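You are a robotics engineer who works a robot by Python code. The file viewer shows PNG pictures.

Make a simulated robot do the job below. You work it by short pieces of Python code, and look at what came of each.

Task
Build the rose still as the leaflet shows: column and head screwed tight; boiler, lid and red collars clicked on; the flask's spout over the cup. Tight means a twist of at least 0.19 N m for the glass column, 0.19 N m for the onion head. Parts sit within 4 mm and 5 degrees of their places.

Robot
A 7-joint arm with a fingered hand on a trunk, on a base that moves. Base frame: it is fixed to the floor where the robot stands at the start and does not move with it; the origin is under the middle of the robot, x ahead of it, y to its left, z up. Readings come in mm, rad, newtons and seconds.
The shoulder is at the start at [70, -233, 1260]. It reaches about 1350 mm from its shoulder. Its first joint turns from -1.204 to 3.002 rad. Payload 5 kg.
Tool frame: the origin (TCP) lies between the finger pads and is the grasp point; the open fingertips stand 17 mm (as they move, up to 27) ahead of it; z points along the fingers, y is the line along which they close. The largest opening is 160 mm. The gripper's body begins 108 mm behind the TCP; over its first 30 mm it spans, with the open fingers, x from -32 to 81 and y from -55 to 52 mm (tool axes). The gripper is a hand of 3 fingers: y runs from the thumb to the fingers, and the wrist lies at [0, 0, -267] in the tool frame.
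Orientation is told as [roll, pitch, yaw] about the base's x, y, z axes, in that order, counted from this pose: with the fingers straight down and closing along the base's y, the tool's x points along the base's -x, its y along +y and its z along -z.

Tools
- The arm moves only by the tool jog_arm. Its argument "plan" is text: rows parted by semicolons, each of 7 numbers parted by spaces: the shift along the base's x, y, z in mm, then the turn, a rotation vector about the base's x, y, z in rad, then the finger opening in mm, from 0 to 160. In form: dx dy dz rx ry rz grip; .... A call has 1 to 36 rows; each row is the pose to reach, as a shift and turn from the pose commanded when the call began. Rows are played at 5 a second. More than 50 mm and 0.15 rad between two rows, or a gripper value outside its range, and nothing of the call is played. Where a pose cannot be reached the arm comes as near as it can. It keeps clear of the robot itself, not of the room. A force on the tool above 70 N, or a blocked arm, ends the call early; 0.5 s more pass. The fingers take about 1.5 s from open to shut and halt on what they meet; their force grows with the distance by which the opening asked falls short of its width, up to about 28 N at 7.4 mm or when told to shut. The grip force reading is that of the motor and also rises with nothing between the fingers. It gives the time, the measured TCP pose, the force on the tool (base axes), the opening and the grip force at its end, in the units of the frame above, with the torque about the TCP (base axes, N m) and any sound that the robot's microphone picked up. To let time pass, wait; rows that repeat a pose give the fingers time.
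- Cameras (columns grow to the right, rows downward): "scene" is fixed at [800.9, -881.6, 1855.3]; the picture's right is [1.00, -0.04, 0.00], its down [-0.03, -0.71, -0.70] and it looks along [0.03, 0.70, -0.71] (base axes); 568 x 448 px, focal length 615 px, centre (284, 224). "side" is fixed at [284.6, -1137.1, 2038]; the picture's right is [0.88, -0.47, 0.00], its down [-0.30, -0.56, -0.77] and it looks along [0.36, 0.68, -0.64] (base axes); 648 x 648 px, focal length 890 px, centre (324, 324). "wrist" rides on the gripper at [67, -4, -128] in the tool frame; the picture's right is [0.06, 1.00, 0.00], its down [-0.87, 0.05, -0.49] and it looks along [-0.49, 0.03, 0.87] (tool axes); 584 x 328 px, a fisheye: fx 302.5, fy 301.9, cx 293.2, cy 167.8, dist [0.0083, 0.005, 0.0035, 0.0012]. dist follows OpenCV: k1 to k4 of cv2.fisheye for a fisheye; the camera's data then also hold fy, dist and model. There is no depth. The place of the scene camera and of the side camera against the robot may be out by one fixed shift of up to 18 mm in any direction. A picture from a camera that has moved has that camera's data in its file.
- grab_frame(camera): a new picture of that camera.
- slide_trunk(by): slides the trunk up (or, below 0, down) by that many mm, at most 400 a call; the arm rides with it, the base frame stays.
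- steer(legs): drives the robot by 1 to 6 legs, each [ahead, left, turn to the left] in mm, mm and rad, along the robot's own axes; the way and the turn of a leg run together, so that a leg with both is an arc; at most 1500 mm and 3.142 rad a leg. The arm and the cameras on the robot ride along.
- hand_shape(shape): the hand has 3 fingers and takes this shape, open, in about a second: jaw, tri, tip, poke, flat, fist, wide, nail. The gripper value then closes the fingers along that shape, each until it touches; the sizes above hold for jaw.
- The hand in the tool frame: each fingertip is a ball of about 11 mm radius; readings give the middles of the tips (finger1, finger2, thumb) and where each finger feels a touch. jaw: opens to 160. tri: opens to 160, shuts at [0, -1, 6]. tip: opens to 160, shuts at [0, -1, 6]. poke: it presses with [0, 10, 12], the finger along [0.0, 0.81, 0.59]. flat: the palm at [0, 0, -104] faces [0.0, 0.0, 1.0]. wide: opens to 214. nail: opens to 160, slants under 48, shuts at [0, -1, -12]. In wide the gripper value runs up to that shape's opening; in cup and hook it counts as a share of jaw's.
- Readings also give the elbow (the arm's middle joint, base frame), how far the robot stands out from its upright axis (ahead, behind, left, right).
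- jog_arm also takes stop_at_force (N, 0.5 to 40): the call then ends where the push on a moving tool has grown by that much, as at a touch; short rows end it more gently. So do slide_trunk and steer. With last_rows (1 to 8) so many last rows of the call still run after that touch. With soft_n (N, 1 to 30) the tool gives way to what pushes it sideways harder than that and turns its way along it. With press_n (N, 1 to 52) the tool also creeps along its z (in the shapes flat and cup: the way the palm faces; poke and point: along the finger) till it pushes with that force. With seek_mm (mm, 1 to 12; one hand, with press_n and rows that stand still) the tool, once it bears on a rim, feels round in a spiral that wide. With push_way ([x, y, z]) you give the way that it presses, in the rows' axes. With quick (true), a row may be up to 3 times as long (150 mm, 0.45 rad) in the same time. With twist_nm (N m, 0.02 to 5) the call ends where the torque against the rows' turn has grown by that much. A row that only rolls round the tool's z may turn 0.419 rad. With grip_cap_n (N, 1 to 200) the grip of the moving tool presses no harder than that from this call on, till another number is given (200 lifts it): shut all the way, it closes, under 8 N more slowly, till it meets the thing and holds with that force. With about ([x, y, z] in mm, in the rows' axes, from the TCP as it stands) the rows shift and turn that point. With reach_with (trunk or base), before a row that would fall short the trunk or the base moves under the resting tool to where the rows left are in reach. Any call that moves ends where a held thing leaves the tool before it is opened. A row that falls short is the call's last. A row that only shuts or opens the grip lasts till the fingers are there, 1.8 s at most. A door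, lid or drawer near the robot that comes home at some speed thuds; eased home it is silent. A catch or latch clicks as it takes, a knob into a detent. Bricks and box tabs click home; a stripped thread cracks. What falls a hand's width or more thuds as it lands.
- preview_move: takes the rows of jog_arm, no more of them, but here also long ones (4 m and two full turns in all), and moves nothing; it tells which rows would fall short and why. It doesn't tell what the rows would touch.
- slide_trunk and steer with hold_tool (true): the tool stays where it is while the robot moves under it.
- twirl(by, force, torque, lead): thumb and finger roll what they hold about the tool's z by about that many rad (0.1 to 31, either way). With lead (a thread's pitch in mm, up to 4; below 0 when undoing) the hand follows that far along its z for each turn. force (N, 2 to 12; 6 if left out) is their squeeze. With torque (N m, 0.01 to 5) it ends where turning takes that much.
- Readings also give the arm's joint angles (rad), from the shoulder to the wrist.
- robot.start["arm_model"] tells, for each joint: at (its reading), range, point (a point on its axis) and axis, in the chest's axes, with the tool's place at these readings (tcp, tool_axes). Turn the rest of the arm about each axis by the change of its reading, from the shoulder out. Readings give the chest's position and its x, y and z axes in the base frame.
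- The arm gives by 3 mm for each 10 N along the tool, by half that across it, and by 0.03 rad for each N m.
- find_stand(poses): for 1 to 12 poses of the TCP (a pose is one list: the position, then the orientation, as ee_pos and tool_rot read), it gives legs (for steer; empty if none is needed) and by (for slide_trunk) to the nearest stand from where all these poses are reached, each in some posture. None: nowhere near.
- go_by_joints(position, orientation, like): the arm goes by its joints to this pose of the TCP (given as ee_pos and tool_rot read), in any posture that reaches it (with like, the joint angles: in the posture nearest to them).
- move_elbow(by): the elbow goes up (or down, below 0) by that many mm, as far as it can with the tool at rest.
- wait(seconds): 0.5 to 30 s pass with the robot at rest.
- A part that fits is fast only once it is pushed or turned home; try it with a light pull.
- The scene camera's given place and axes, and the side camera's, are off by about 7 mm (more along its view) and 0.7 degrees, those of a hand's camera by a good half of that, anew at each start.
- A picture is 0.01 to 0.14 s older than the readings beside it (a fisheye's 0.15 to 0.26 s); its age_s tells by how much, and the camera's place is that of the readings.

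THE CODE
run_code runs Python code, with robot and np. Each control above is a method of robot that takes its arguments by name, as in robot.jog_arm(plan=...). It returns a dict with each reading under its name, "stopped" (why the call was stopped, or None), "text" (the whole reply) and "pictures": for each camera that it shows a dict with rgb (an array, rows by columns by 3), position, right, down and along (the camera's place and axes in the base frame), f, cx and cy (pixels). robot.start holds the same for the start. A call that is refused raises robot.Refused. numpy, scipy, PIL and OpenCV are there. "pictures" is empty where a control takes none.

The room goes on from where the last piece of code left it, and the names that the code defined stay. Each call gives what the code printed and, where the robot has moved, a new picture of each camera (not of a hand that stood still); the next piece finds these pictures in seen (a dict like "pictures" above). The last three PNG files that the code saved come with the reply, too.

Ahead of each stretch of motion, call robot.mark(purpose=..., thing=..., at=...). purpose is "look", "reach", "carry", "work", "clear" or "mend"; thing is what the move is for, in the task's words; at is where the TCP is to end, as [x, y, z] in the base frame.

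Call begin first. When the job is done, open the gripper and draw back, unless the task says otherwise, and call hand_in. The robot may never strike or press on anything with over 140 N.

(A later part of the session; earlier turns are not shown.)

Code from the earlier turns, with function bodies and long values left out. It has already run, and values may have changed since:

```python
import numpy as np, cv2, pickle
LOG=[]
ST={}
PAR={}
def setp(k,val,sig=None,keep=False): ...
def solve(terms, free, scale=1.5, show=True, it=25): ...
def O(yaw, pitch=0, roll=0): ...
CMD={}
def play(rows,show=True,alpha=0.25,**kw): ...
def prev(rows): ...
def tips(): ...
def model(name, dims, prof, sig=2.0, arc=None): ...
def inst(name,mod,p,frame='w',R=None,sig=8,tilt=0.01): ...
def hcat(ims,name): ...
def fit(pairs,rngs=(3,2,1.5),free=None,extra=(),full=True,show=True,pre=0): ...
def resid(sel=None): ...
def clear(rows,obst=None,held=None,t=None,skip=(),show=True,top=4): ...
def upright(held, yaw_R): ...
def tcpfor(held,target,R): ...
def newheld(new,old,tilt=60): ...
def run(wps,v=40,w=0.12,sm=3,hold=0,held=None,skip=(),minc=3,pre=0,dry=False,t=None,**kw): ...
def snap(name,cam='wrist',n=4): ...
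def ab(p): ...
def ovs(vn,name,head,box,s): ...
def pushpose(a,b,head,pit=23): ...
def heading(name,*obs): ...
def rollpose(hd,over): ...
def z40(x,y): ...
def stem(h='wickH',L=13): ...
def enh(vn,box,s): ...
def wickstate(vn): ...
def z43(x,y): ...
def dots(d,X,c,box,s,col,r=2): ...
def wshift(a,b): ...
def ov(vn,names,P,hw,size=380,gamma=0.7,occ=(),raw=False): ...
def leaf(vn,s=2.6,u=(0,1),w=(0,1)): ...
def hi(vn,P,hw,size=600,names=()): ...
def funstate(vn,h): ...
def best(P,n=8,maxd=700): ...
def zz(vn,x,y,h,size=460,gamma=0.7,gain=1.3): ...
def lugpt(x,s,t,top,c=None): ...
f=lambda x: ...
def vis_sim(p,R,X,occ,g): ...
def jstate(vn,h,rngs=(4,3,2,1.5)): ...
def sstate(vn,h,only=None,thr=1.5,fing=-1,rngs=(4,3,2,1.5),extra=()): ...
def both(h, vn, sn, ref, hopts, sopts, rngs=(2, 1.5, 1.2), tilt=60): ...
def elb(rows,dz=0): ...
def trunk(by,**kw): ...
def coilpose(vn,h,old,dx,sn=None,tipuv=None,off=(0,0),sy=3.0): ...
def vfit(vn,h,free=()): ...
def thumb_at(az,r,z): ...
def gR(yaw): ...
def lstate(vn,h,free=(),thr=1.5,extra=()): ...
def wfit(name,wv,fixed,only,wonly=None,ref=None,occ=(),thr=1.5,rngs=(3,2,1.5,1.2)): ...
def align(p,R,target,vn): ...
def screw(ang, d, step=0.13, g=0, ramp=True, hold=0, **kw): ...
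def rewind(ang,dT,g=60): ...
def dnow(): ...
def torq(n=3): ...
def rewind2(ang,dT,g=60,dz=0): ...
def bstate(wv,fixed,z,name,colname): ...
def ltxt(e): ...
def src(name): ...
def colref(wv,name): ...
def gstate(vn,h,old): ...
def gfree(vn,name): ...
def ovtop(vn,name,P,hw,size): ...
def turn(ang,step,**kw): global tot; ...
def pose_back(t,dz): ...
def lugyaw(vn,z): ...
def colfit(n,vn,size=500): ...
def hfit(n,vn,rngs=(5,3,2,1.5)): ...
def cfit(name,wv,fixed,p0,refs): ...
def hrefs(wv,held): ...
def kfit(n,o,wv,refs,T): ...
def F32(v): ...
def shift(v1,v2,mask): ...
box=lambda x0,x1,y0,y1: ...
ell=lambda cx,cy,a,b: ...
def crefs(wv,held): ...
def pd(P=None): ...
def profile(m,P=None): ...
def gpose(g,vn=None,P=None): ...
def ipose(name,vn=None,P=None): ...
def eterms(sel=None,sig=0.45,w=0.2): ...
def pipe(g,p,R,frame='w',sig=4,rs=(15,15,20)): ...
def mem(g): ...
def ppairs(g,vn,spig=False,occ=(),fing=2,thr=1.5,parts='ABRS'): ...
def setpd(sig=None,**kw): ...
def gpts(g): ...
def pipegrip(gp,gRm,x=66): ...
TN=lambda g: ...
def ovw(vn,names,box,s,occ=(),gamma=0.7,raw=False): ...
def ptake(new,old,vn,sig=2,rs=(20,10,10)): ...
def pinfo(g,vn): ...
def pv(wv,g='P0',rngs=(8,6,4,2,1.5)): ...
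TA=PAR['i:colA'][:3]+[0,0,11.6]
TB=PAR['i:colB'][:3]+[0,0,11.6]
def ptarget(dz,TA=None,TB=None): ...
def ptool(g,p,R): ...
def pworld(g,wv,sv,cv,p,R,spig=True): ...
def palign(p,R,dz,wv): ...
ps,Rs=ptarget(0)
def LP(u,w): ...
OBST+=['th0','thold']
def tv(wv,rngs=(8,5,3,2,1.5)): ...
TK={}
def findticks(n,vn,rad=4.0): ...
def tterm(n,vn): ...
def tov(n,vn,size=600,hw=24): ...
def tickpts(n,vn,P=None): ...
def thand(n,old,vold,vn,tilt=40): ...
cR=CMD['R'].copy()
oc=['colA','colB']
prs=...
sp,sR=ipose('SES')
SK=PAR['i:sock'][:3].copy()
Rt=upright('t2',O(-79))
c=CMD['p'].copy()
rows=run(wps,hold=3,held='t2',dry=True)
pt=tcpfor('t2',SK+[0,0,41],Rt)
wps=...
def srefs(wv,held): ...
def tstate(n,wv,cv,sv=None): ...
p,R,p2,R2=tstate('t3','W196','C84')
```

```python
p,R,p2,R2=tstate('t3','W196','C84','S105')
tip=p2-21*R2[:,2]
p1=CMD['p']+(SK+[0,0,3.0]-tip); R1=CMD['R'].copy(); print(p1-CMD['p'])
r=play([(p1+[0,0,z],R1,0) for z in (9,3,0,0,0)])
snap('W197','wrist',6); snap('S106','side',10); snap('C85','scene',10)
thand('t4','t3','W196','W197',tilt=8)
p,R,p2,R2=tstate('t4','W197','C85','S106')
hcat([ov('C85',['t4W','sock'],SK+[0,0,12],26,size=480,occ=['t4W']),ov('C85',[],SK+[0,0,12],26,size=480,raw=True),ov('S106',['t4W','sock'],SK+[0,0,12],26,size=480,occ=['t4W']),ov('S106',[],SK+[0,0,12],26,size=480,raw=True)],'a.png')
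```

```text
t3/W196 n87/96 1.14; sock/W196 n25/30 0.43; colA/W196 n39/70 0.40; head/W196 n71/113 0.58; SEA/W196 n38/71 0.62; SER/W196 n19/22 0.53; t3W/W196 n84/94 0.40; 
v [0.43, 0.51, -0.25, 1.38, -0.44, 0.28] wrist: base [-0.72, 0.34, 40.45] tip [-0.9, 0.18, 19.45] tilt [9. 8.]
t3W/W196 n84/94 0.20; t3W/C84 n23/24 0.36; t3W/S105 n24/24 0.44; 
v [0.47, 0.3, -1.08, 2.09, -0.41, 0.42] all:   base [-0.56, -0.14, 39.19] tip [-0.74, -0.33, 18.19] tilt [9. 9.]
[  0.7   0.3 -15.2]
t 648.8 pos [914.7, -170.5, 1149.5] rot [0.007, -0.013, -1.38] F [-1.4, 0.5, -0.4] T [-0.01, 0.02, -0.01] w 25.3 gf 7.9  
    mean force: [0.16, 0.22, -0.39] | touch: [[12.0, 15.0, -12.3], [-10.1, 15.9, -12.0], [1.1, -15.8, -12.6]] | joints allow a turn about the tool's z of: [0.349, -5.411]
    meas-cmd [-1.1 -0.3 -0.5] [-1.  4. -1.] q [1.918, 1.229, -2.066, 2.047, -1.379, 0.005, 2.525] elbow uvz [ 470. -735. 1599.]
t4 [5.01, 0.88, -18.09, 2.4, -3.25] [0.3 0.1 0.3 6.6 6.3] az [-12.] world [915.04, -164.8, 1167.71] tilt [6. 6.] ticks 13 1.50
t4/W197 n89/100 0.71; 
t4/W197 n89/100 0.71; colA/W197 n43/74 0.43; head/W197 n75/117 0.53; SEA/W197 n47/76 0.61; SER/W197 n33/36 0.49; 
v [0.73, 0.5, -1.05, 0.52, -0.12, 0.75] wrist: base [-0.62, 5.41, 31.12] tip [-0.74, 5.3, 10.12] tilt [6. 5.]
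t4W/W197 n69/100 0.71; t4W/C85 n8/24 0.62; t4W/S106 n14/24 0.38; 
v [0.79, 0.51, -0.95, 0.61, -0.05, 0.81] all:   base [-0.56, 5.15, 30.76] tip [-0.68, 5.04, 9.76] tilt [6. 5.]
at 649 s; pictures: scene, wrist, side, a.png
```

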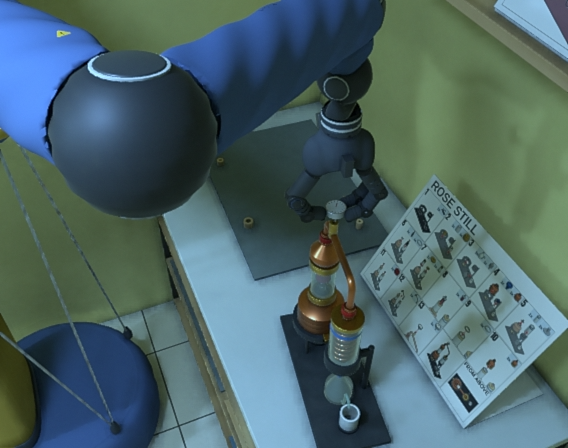

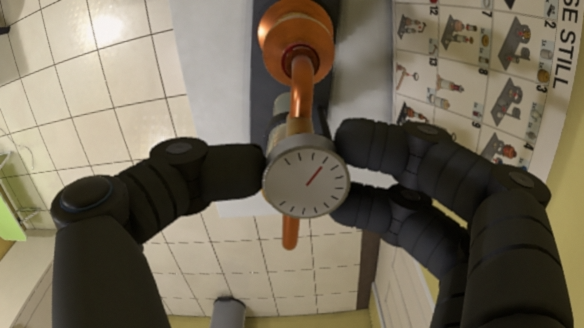

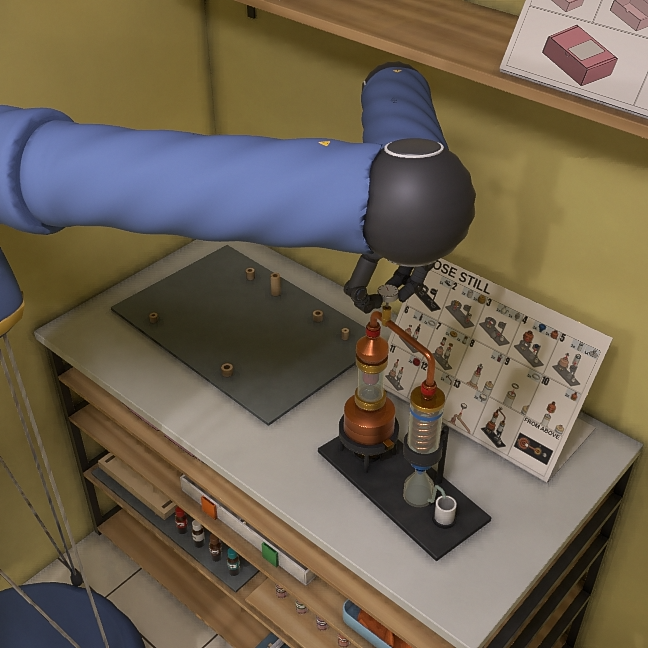

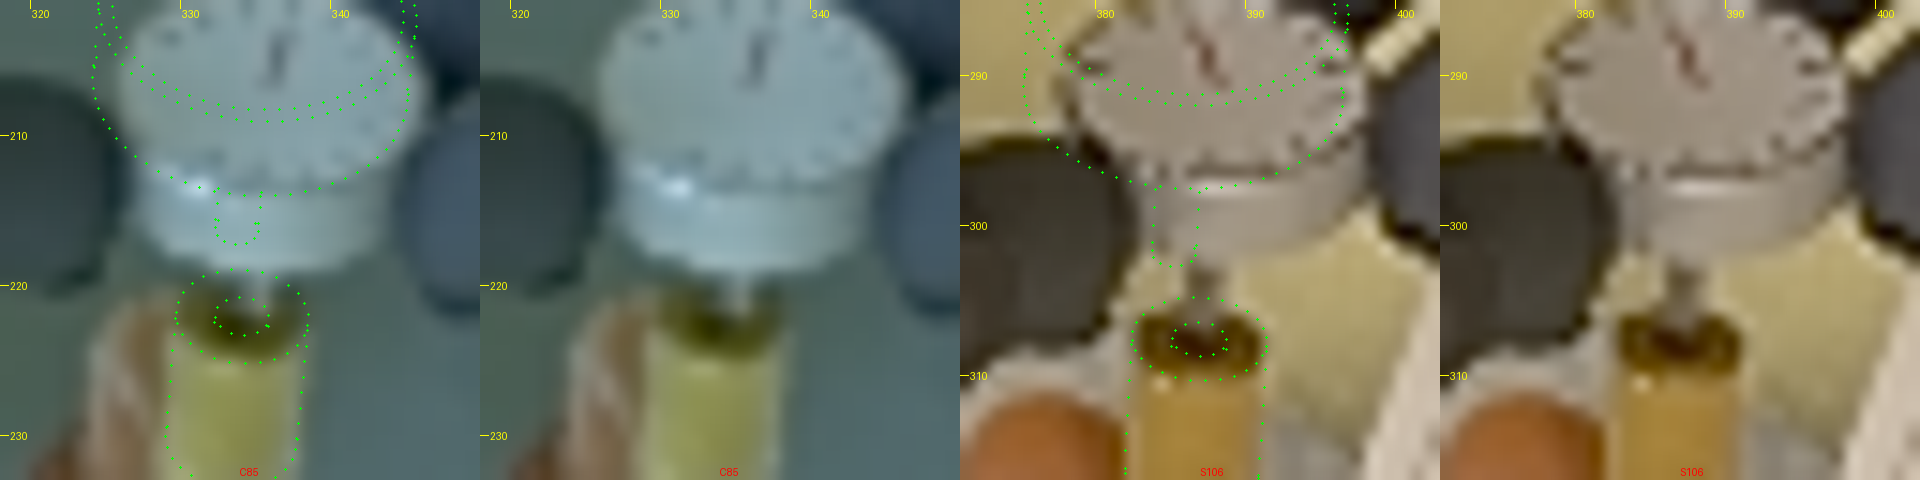

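```python
def thand2(n,old,vn,tilt=10):
    newheld(n,old,tilt=tilt); setp('az:'+n,PAR['az:'+old].copy(),[60])
    for it in range(3):
        findticks(n,vn); T=[tterm(n,vn)]; SD=solve(T,['i:'+n,'az:'+n],it=4,show=False)
    p,R=ipose(n,vn); print(n,PAR['i:'+n].round(2).tolist(),SD['i:'+n].round(1),'az',PAR['az:'+n].round(),'ticks',len(TK[(n,vn)][0]),'%.2f'%(np.sqrt(np.mean(tterm(n,vn)[1](PAR)**2))*0.3))
thand2('t3b','t2','W196'); thand2('t4','t2','W197')
def tstate2(n,wv,cv,sv):
    fit(srefs(wv,n),rngs=(3,2,1.5,1.2),full=False,free=['v:'+wv],show=False)
    p,R=ipose(n,wv); print('v',PAR['v:'+wv].round(2).tolist(),'wrist: base',(p-SK).round(2).tolist(),'tip',(p-21*R[:,2]-SK).round(2).tolist(),'tilt',(R[:2,2]*1000).round())
    w=n+'W'; inst(w,'thermo2',p,R=R,sig=2,tilt=3); setp('az:'+w,PAR['az:'+n].copy(),[20]); TK[(w,wv)]=TK[(n,wv)]
    prs=[(w,v,dict(thr=1.5,only=[5])) for v in (cv,sv)]+srefs(wv,n)
    fit(prs,rngs=(1.5,1.2),full=False,free=['i:'+w,'v:'+wv],extra=[tterm(w,wv)],show=False); resid(lambda a,b:a==w)
    p2,R2=ipose(w); print('v',PAR['v:'+wv].round(2).tolist(),'all:   base',(p2-SK).round(2).tolist(),'tip',(p2-21*R2[:,2]-SK).round(2).tolist(),'tilt',(R2[:2,2]*1000).round()); return p,R,p2,R2
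p,R,p2,R2=tstate2('t4','W197','C85','S106')
hcat([ov('C85',['t4W','sock'],SK+[0,0,12],26,size=480,occ=['t4W']),ov('C85',[],SK+[0,0,2],12,size=480,raw=True),ov('S106',['t4W','sock'],SK+[0,0,12],26,size=480,occ=['t4W']),ov('S106',[],SK+[0,0,2],12,size=480,raw=True)],'a.png')
```

```text
t3b [0.76, 1.75, -11.77, 1.86, -7.58] [0.3 0.1 0.4 6.5 6.8] az [-5.] ticks 13 0.11
t4 [0.75, 1.75, -11.76, 1.86, -7.43] [0.3 0.1 0.4 6.5 6.8] az [-5.] ticks 13 0.11
v [0.73, 0.51, -1.43, 0.32, -0.25, 0.8] wrist: base [1.1, 1.34, 24.46] tip [0.98, 1.27, 3.46] tilt [6. 3.]
t4W/C85 n23/24 0.39; t4W/S106 n24/24 0.44; 
v [0.77, 0.35, -2.02, 0.98, -0.58, 0.89] all:   base [1.19, 1.01, 23.64] tip [1.06, 0.93, 2.64] tilt [6. 4.]
at 649 s; pictures: a.png
```

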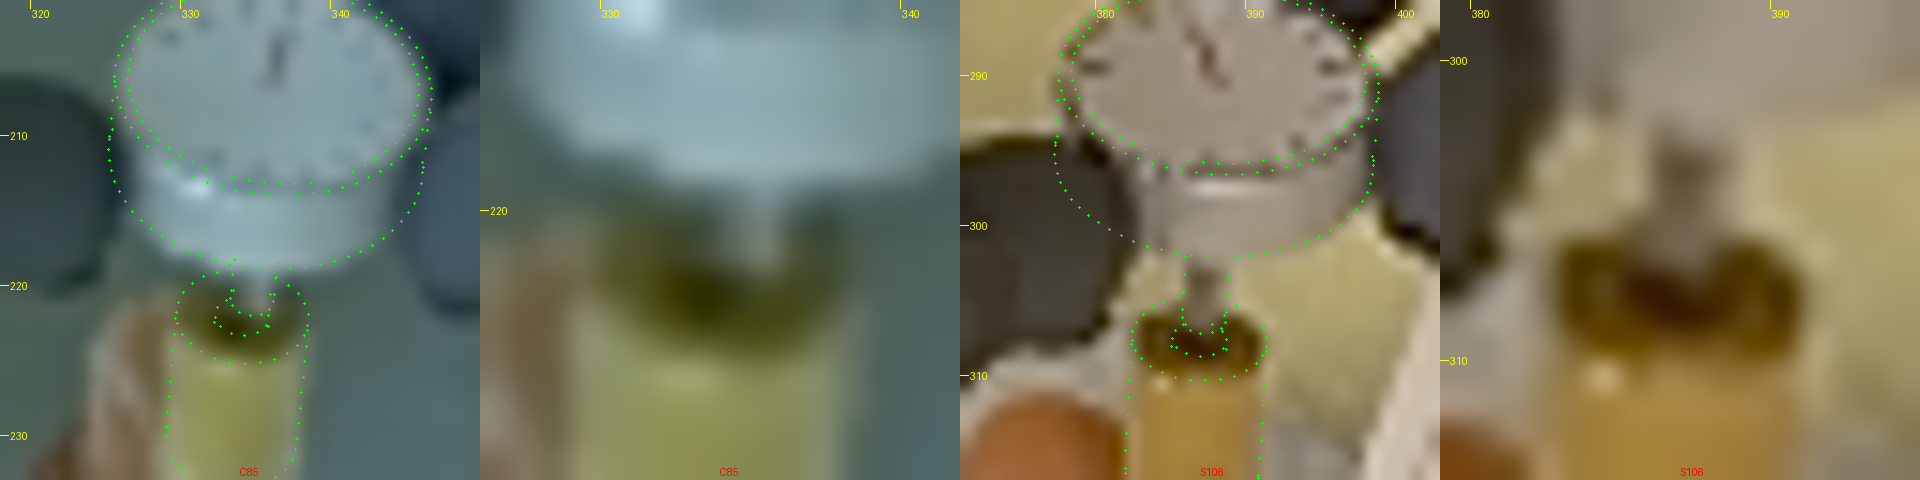

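```python
c=CMD['p']+np.array([-1.1,-1.1,0]); cR=CMD['R'].copy(); z0=ST['ee_pos'][2]
r=play([(c+[0,0,-z],cR,0) for z in (0.5,2,3.5,5,7,9.5,12.5,15.5,18.5,20.5,22,23.2,24.4,25.5)],stop_at_force=2.2); print('went',z0-r['ee_pos'][2])
snap('W198','wrist',6); snap('S107','side',10); snap('C86','scene',10)
thand2('t5','t4','W198',tilt=30)
p,R,p2,R2=tstate2('t5','W198','C86','S107')
hcat([ov('C86',['t5W','sock'],SK+[0,0,2],32,size=480,occ=['t5W']),ov('C86',[],SK+[0,0,2],32,size=480,raw=True),ov('S107',['t5W','sock'],SK+[0,0,2],32,size=480,occ=['t5W']),ov('S107',[],SK+[0,0,2],32,size=480,raw=True)],'a.png')
```

```text
t 651.8 pos [914.0, -172.4, 1129.2] rot [0.007, -0.013, -1.38] F [0.1, -0.7, 0.8] T [-0.02, 0.01, 0.03] w 25.3 gf 8.4 STOP: stopped in row 12: the force on the tool changed by as much as was asked; the commanded pose now lies on the row's line, as far along as the tool got
    touch: [[11.0, 14.9, -12.6], [-10.0, 16.1, -12.8], [1.2, -15.7, -12.9]] | joints allow a turn about the tool's z of: [0.524, -5.411] | stopped in row 12: the force on the tool changed by as much as was asked; the commanded pose now lies on the row's line, as far along as the tool got
    meas-cmd [-0.7 -1.1  4.7] [-1.  4. -1.] q [1.911, 1.225, -2.101, 2.042, -1.342, -0.014, 2.52] elbow uvz [ 470. -730. 1597.]
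went 20.299999999999955
t5 [0.68, 1.76, -11.81, 5.36, 1.61] [0.3 0.1 0.4 8.2 9. ] az [-6.] ticks 13 0.15
v [0.09, 0.9, -0.73, 0.71, -1.25, -0.38] wrist: base [0.17, -0.39, 3.93] tip [-0.1, -0.35, -17.07] tilt [13. -2.]
t5W/C86 n22/23 0.37; t5W/S107 n24/24 0.40; 
v [0.11, 0.85, -1.05, 1.0, -1.07, -0.22] all:   base [0.24, -0.6, 3.38] tip [-0.02, -0.56, -17.62] tilt [13. -2.]
at 652 s; pictures: scene, wrist, side, a.png
```

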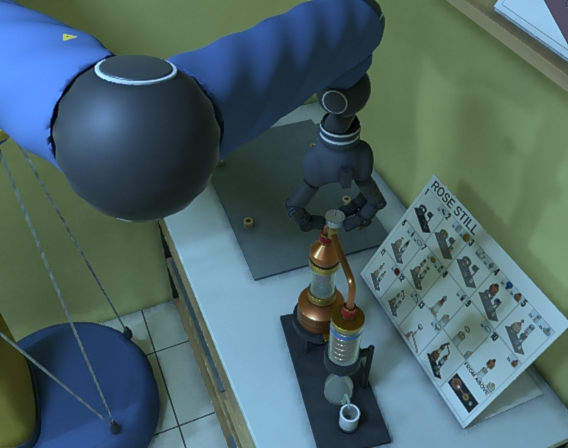

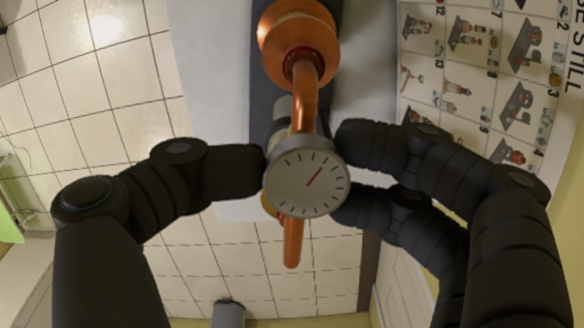

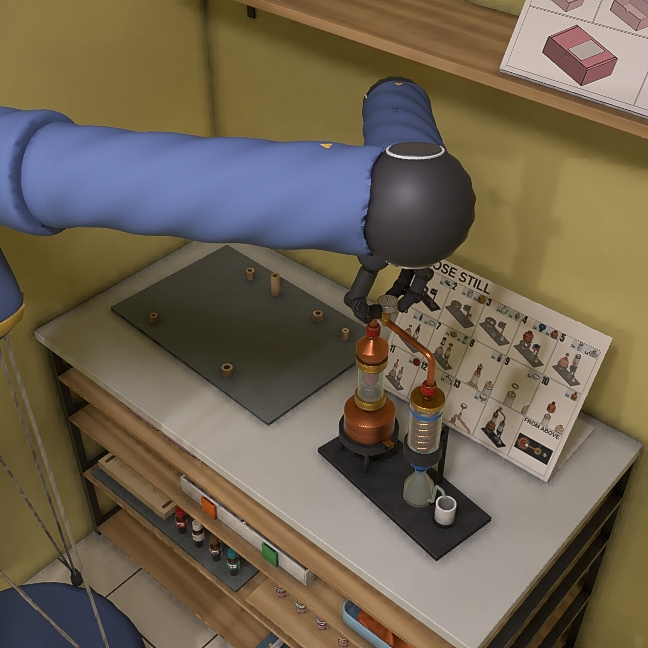

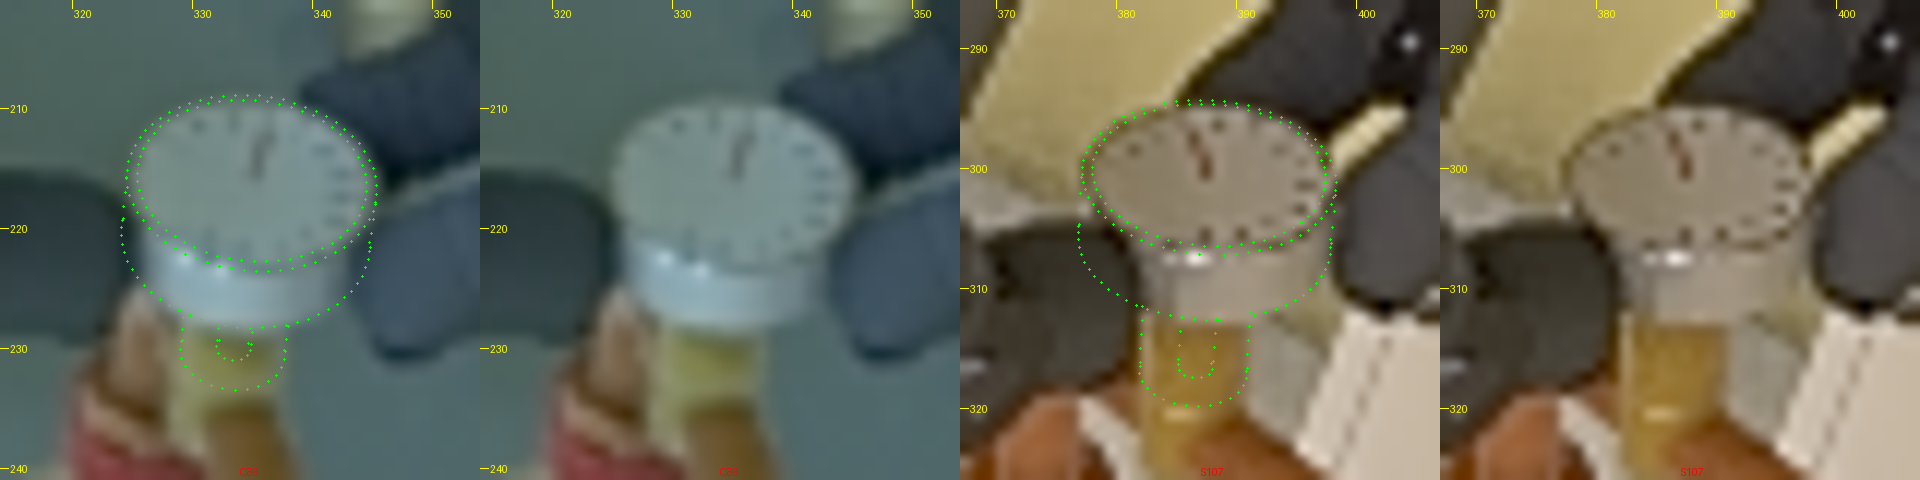

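```python
model('thold2',dict(r=7.6,h=22.,ri=3.),'[(0,0),(r,0),(r,h),(ri,h),(ri,3),(0,3)]',sig=dict(r=0.5,h=4,ri=0.5))
inst('tho2','thold2',PAR['i:thold'][:3].copy(),sig=0.5)
vs=('S104','S105','S106','S107','C83','C84','W195')
fit([('tho2',v,dict(thr=1.5,only=[1,2,3],occ=['t2'] if v=='W195' else [],fing=1)) for v in vs],rngs=(3,2,1.5,1.2),full=False,free=['i:tho2','d:thold2'],show=False)
print(PAR['i:tho2'].round(2).tolist(),PAR['d:thold2'].round(2).tolist(),'top',PAR['i:tho2'][2]+PAR['d:thold2'][1]); resid(lambda a,b:a=='tho2')
P=PAR['i:tho2'][:3]+[0,0,15]
hcat([ov(v,['tho2'],P,22,size=380) for v in ('S104','S107','C84','W195')]+[ov('S98',['tho2','t0'],P,22,size=380,occ=['t0'])],'a.png')
ims=[ov(v,[],np.array([1038.5,179.2,785.]),28,size=380,raw=True,gamma=0.6) for v in ('W30','W55','W48','W156')]
hcat(ims,'b.png')
```

```text
[1037.59, 178.91, 760.69, 0.0, -0.0] [7.43, 21.78, 2.35] top 782.4626630678283
tho2/S104 n32/35 0.34; tho2/S105 n31/35 0.33; tho2/S106 n31/35 0.32; tho2/S107 n31/35 0.33; tho2/C83 n29/35 0.42; tho2/C84 n29/35 0.40; tho2/W195 n38/63 0.54;
at 652 s; pictures: a.png, b.png
```

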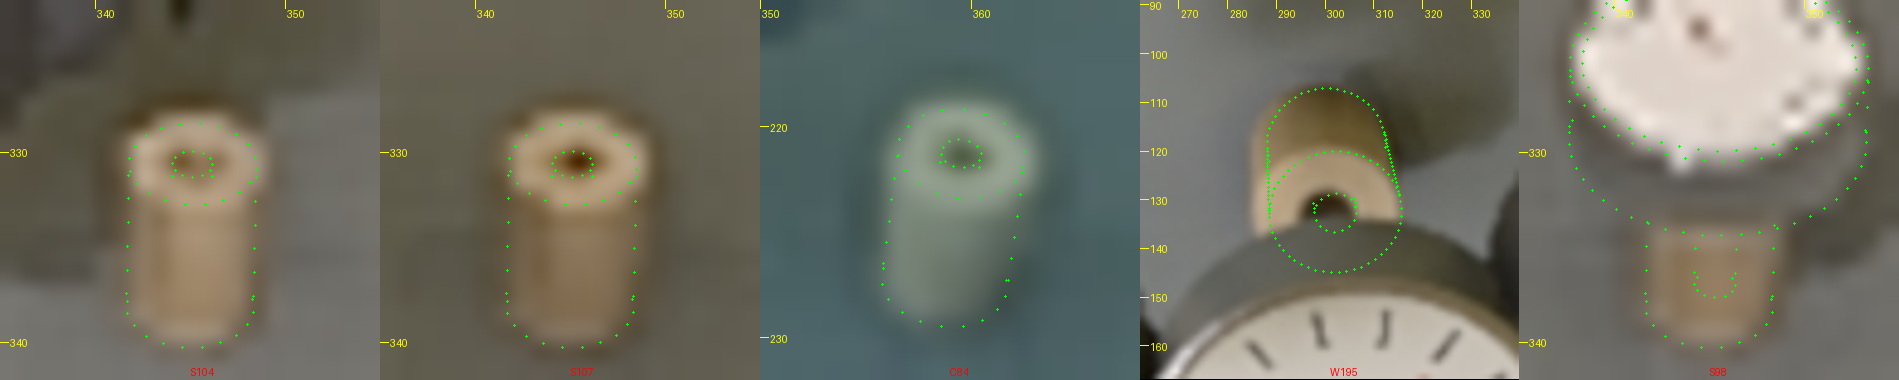

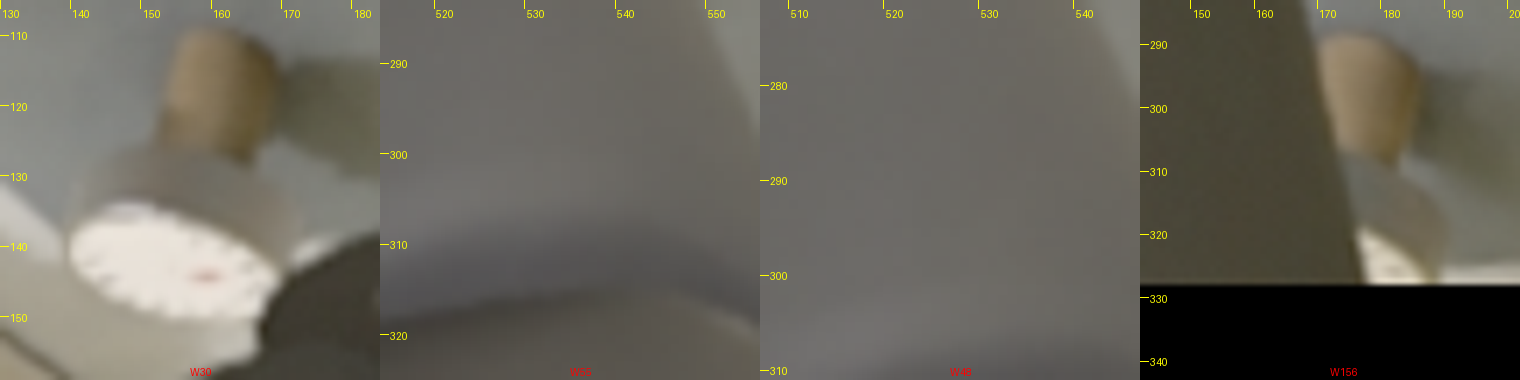

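```python
inst('thermo','thermo2',SK+[0,0,3.2]); OBST.append('thermo')
c=CMD['p'].copy(); cR=CMD['R'].copy(); end=np.array([745,30,1120.])
robot.mark(purpose='clear',thing='thermometer',at=end.tolist())
r=play([(c+[0,0,-0.3],cR,31),(c+[0,0,-0.3],cR,42)]); print(tips())
snap('W199','wrist',4)
c=CMD['p'].copy()
wps=[(c+[0,0,16],None,42,10),(c+[-2,3,36],None,42,16),(c+[-45,45,42],None,42),(c+[-110,125,25],O(-65),44),(end,O(-50),90)]
if 'pop' not in r['text']:
    r=run(wps,hold=1,t=TN(42),minc=2)
    snap('W200','wrist',4); snap('S108','side',10); snap('C87','scene',10)
print([ (l['clock'],[x for x in l['text'].split('\n') if 'heard' in x]) for l in LOG[-60:] if 'heard' in l['text']])
```

```text
t 653.2 pos [914.6, -172.0, 1128.3] rot [0.007, -0.013, -1.38] F [0.6, 0.4, -0.1] T [0.01, 0.02, 0.03] w 40.2 gf 0.0  
    joints allow a turn about the tool's z of: [0.524, -5.411]
    meas-cmd [ 0.6  0.4 -0.6] [0. 0. 0.] q [1.909, 1.225, -2.101, 2.042, -1.342, -0.014, 2.52] elbow uvz [ 470. -730. 1597.]
[[ 14.7  31.  -11.8]
 [-14.4  30.8 -12.7]
 [ -0.3 -33.5 -13.7]]
clear: [('thermo', (3.5, 'f1c', 0)), ('SES', (14.1, 'f1c', 0)), ('SER', (26.9, 'f1c', 0)), ('SEA', (42.6, 'f1c', 0))]
joint margin (0.13, 5, 3) err 0.0 q [ 1.8  0.9 -2.1  2.4 -1.2 -0.1  2.7] shelf (96, 0)
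t 656.0 pos [744.0, 31.9, 1120.2] rot [0.0, -0.001, -0.874] F [1.1, 0.6, 0.6] T [0.01, -0.03, 0.02] w 88.4 gf 0.0  
    joints allow a turn about the tool's z of: [0.349, -5.585]
    meas-cmd [-1.   1.9  0.2] [-1. -1. -1.] q [1.812, 0.873, -2.032, 2.374, -1.274, -0.089, 2.683] elbow uvz [ 636. -625. 1615.]
[(540.2, ['heard: snap']), (571.1, ['heard: snap']), (571.7, ['heard: pop']), (581.7, ['heard: snap']), (603.5, ['heard: snap'])]
at 656 s; pictures: scene, wrist, side
```

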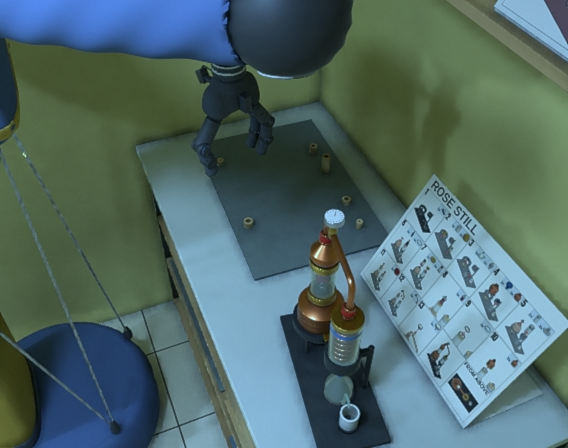

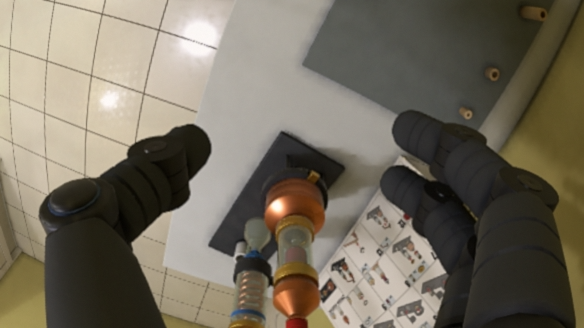

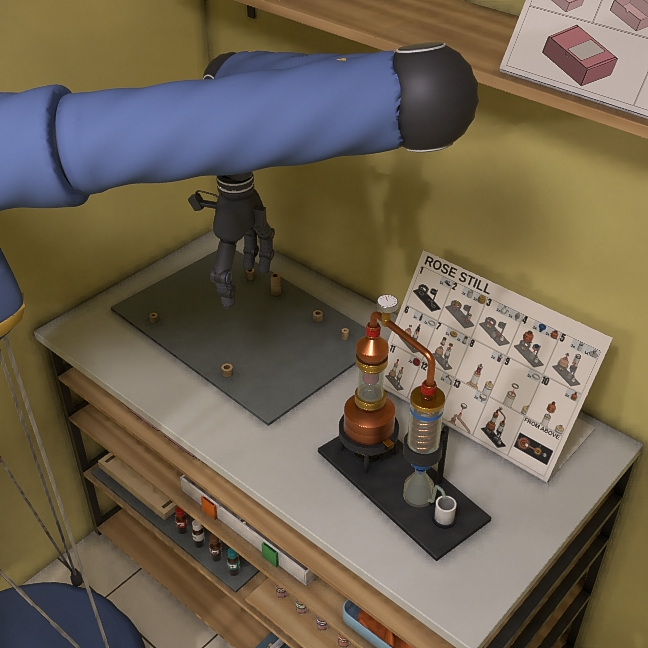

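```python
inst('tF','thermo2',SK+[0,0,3.2],sig=2,tilt=5)
fit([('tF',v,dict(thr=1.5,only=[3,4])) for v in ('S108','C87')],rngs=(2,1.5,1.2),full=False,free=['i:tF'],show=False); print('thermo',(PAR['i:tF'][:3]-SK).round(2).tolist()); resid(lambda a,b:a=='tF')
thand2('t6','t5','W199',tilt=60); p,R=ipose('t6','W199'); print('after release: tilt',(R[:2,2]*1000).round(),(p-SK).round(1))
pipe('FE',*gpose('SE'),sig=2,rs=(20,10,10)); prs=[]
for v in ('S108','C87'): prs+=ppairs('FE',v,occ=['colA','colB','tF'],parts='ABR')
fit(prs,rngs=(2,1.5,1.2),full=False,free=['g:FE'],show=False); pinfo('FE','W200'); print(TA.round(1),TB.round(1))
print('cup',PAR['i:cup'].round(1).tolist(),'flask',PAR['i:flask'].round(1).tolist(),'spout',PAR['i:spoutF'].round(1).tolist(),PAR['i:spoutF2'].round(1).tolist())
hcat([ovw('S108',[],(310,280,500,565),3.4),ovw('C87',[],(270,200,400,448),3.9),ovw('W200',[],(195,120,360,328),3.4)],'a.png')
Pc=PAR['i:cup'][:3]+[0,25,35]
hcat([ov('S108',[],Pc,70,size=560,raw=True),ov('C87',[],Pc,70,size=560,raw=True),ov('W177',[],Pc,70,size=560,raw=True)],'b.png')
```

```text
thermo [-0.08, -0.44, 2.62]
tF/S108 n37/43 0.56; tF/C87 n38/41 0.46; 
t6 [0.57, 1.82, -12.38, 14.1, -8.64] [0.4 0.1 0.4 8.3 9.1] az [-7.] ticks 13 0.13
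after release: tilt [ 1. -8.] [-0.2 -0.5  4.7]
FE A [910.19, -140.57, 1075.61] B [938.08, -277.09, 1040.96] yaw -78.62 roll 11.5 pitch -3.0 par [910.19, -140.57, 1075.61, 9.76, 0.7, 3.85]
[ 910.  -140.4 1075.4] [ 936.9 -277.  1040.9]
cup [949.6, -344.1, 764.4, 0.0, -0.0] flask [936.2, -278.4, 763.9, -0.0, 0.0] spout [944.4, -318.1, 783.0, 0.0, 0.0] [948.0, -336.8, 818.0, 0.0, 0.0]
at 656 s; pictures: a.png, b.png
```

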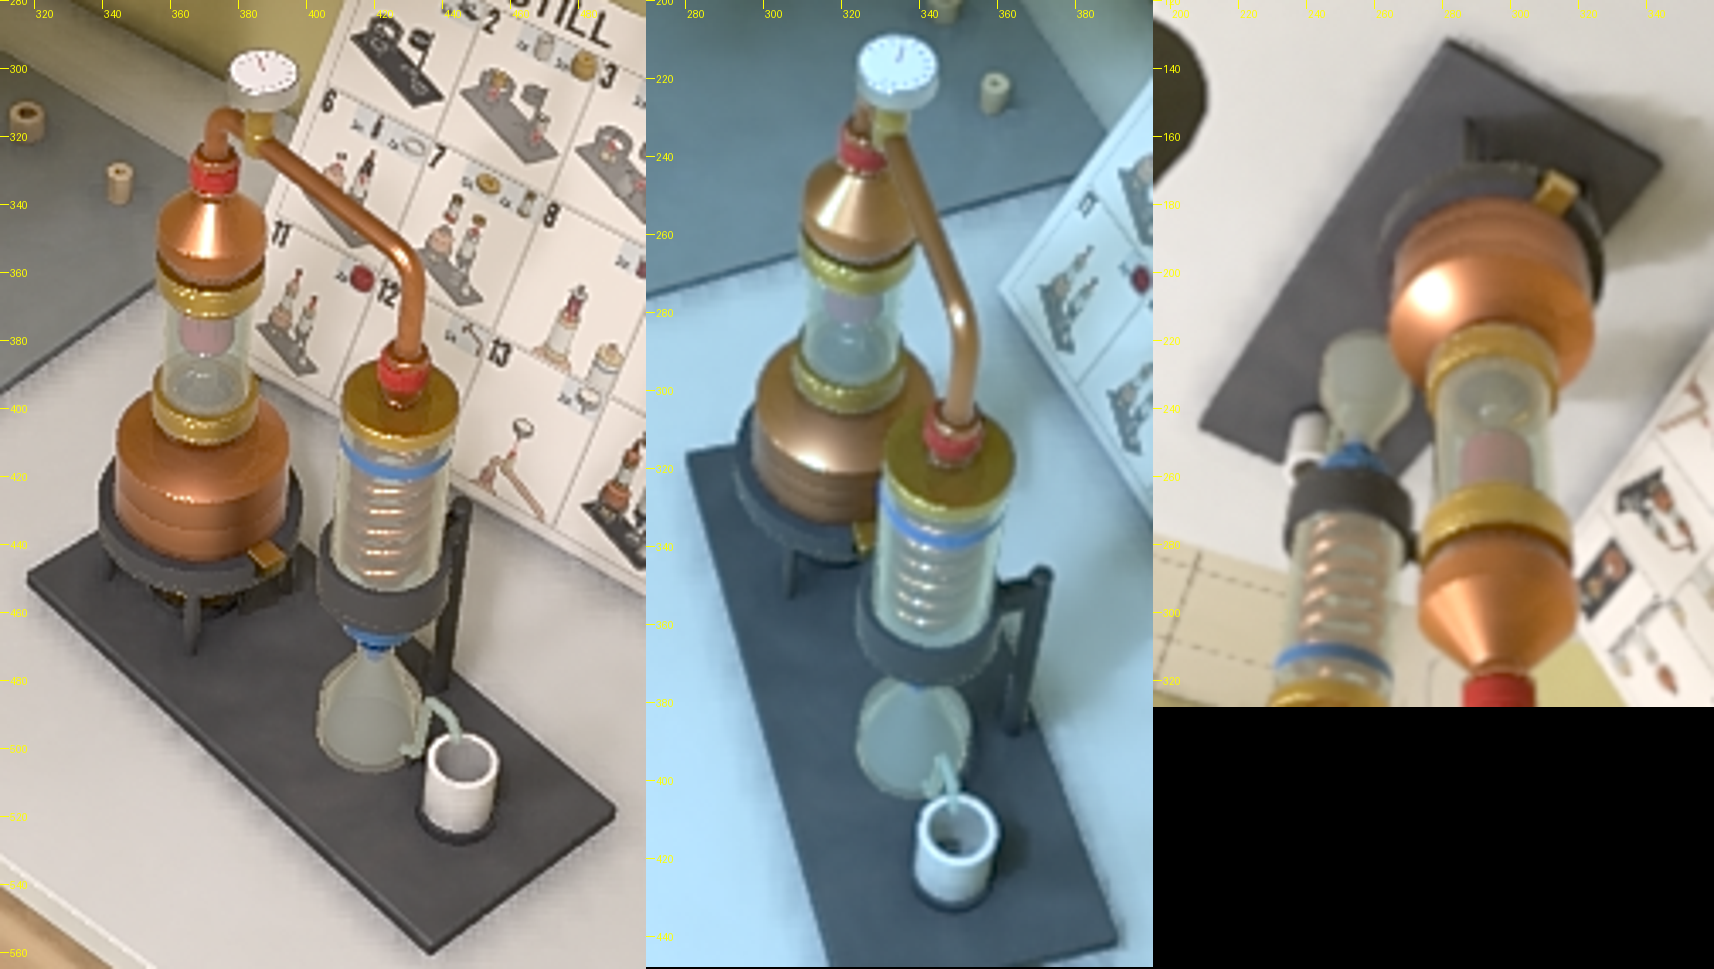

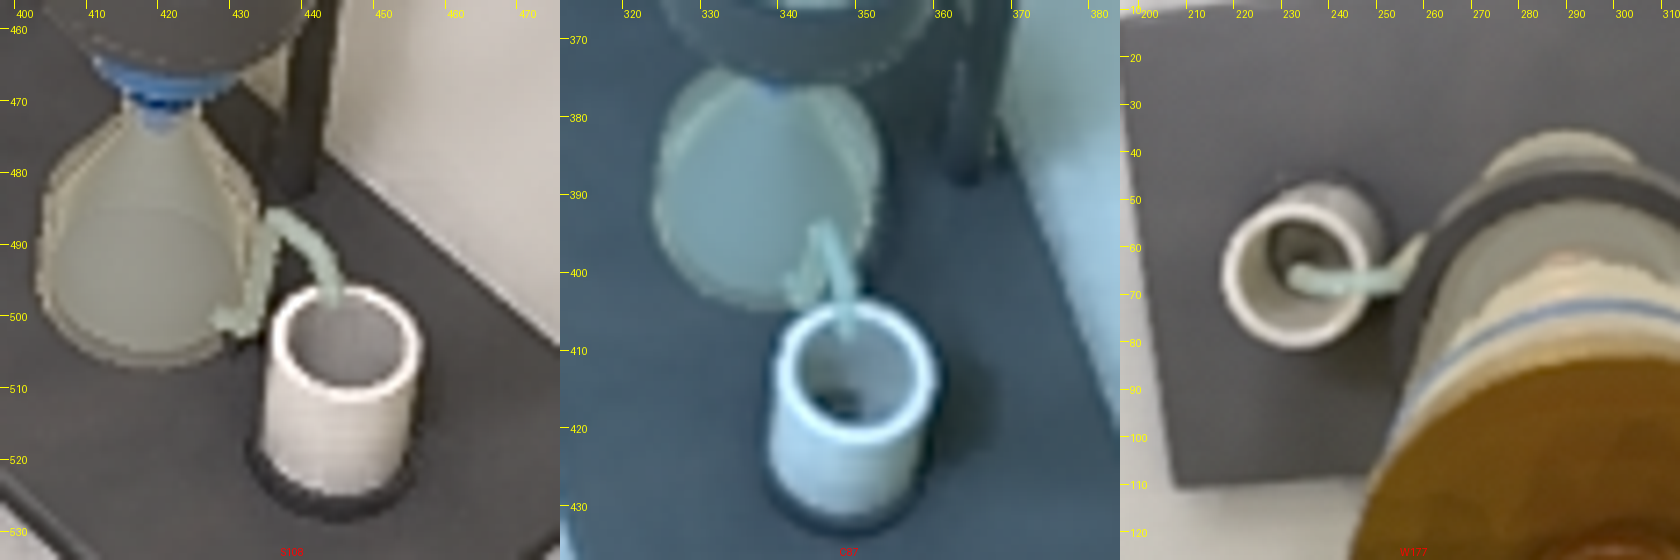

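Request:
hand_in()

```text
Handed in.
```

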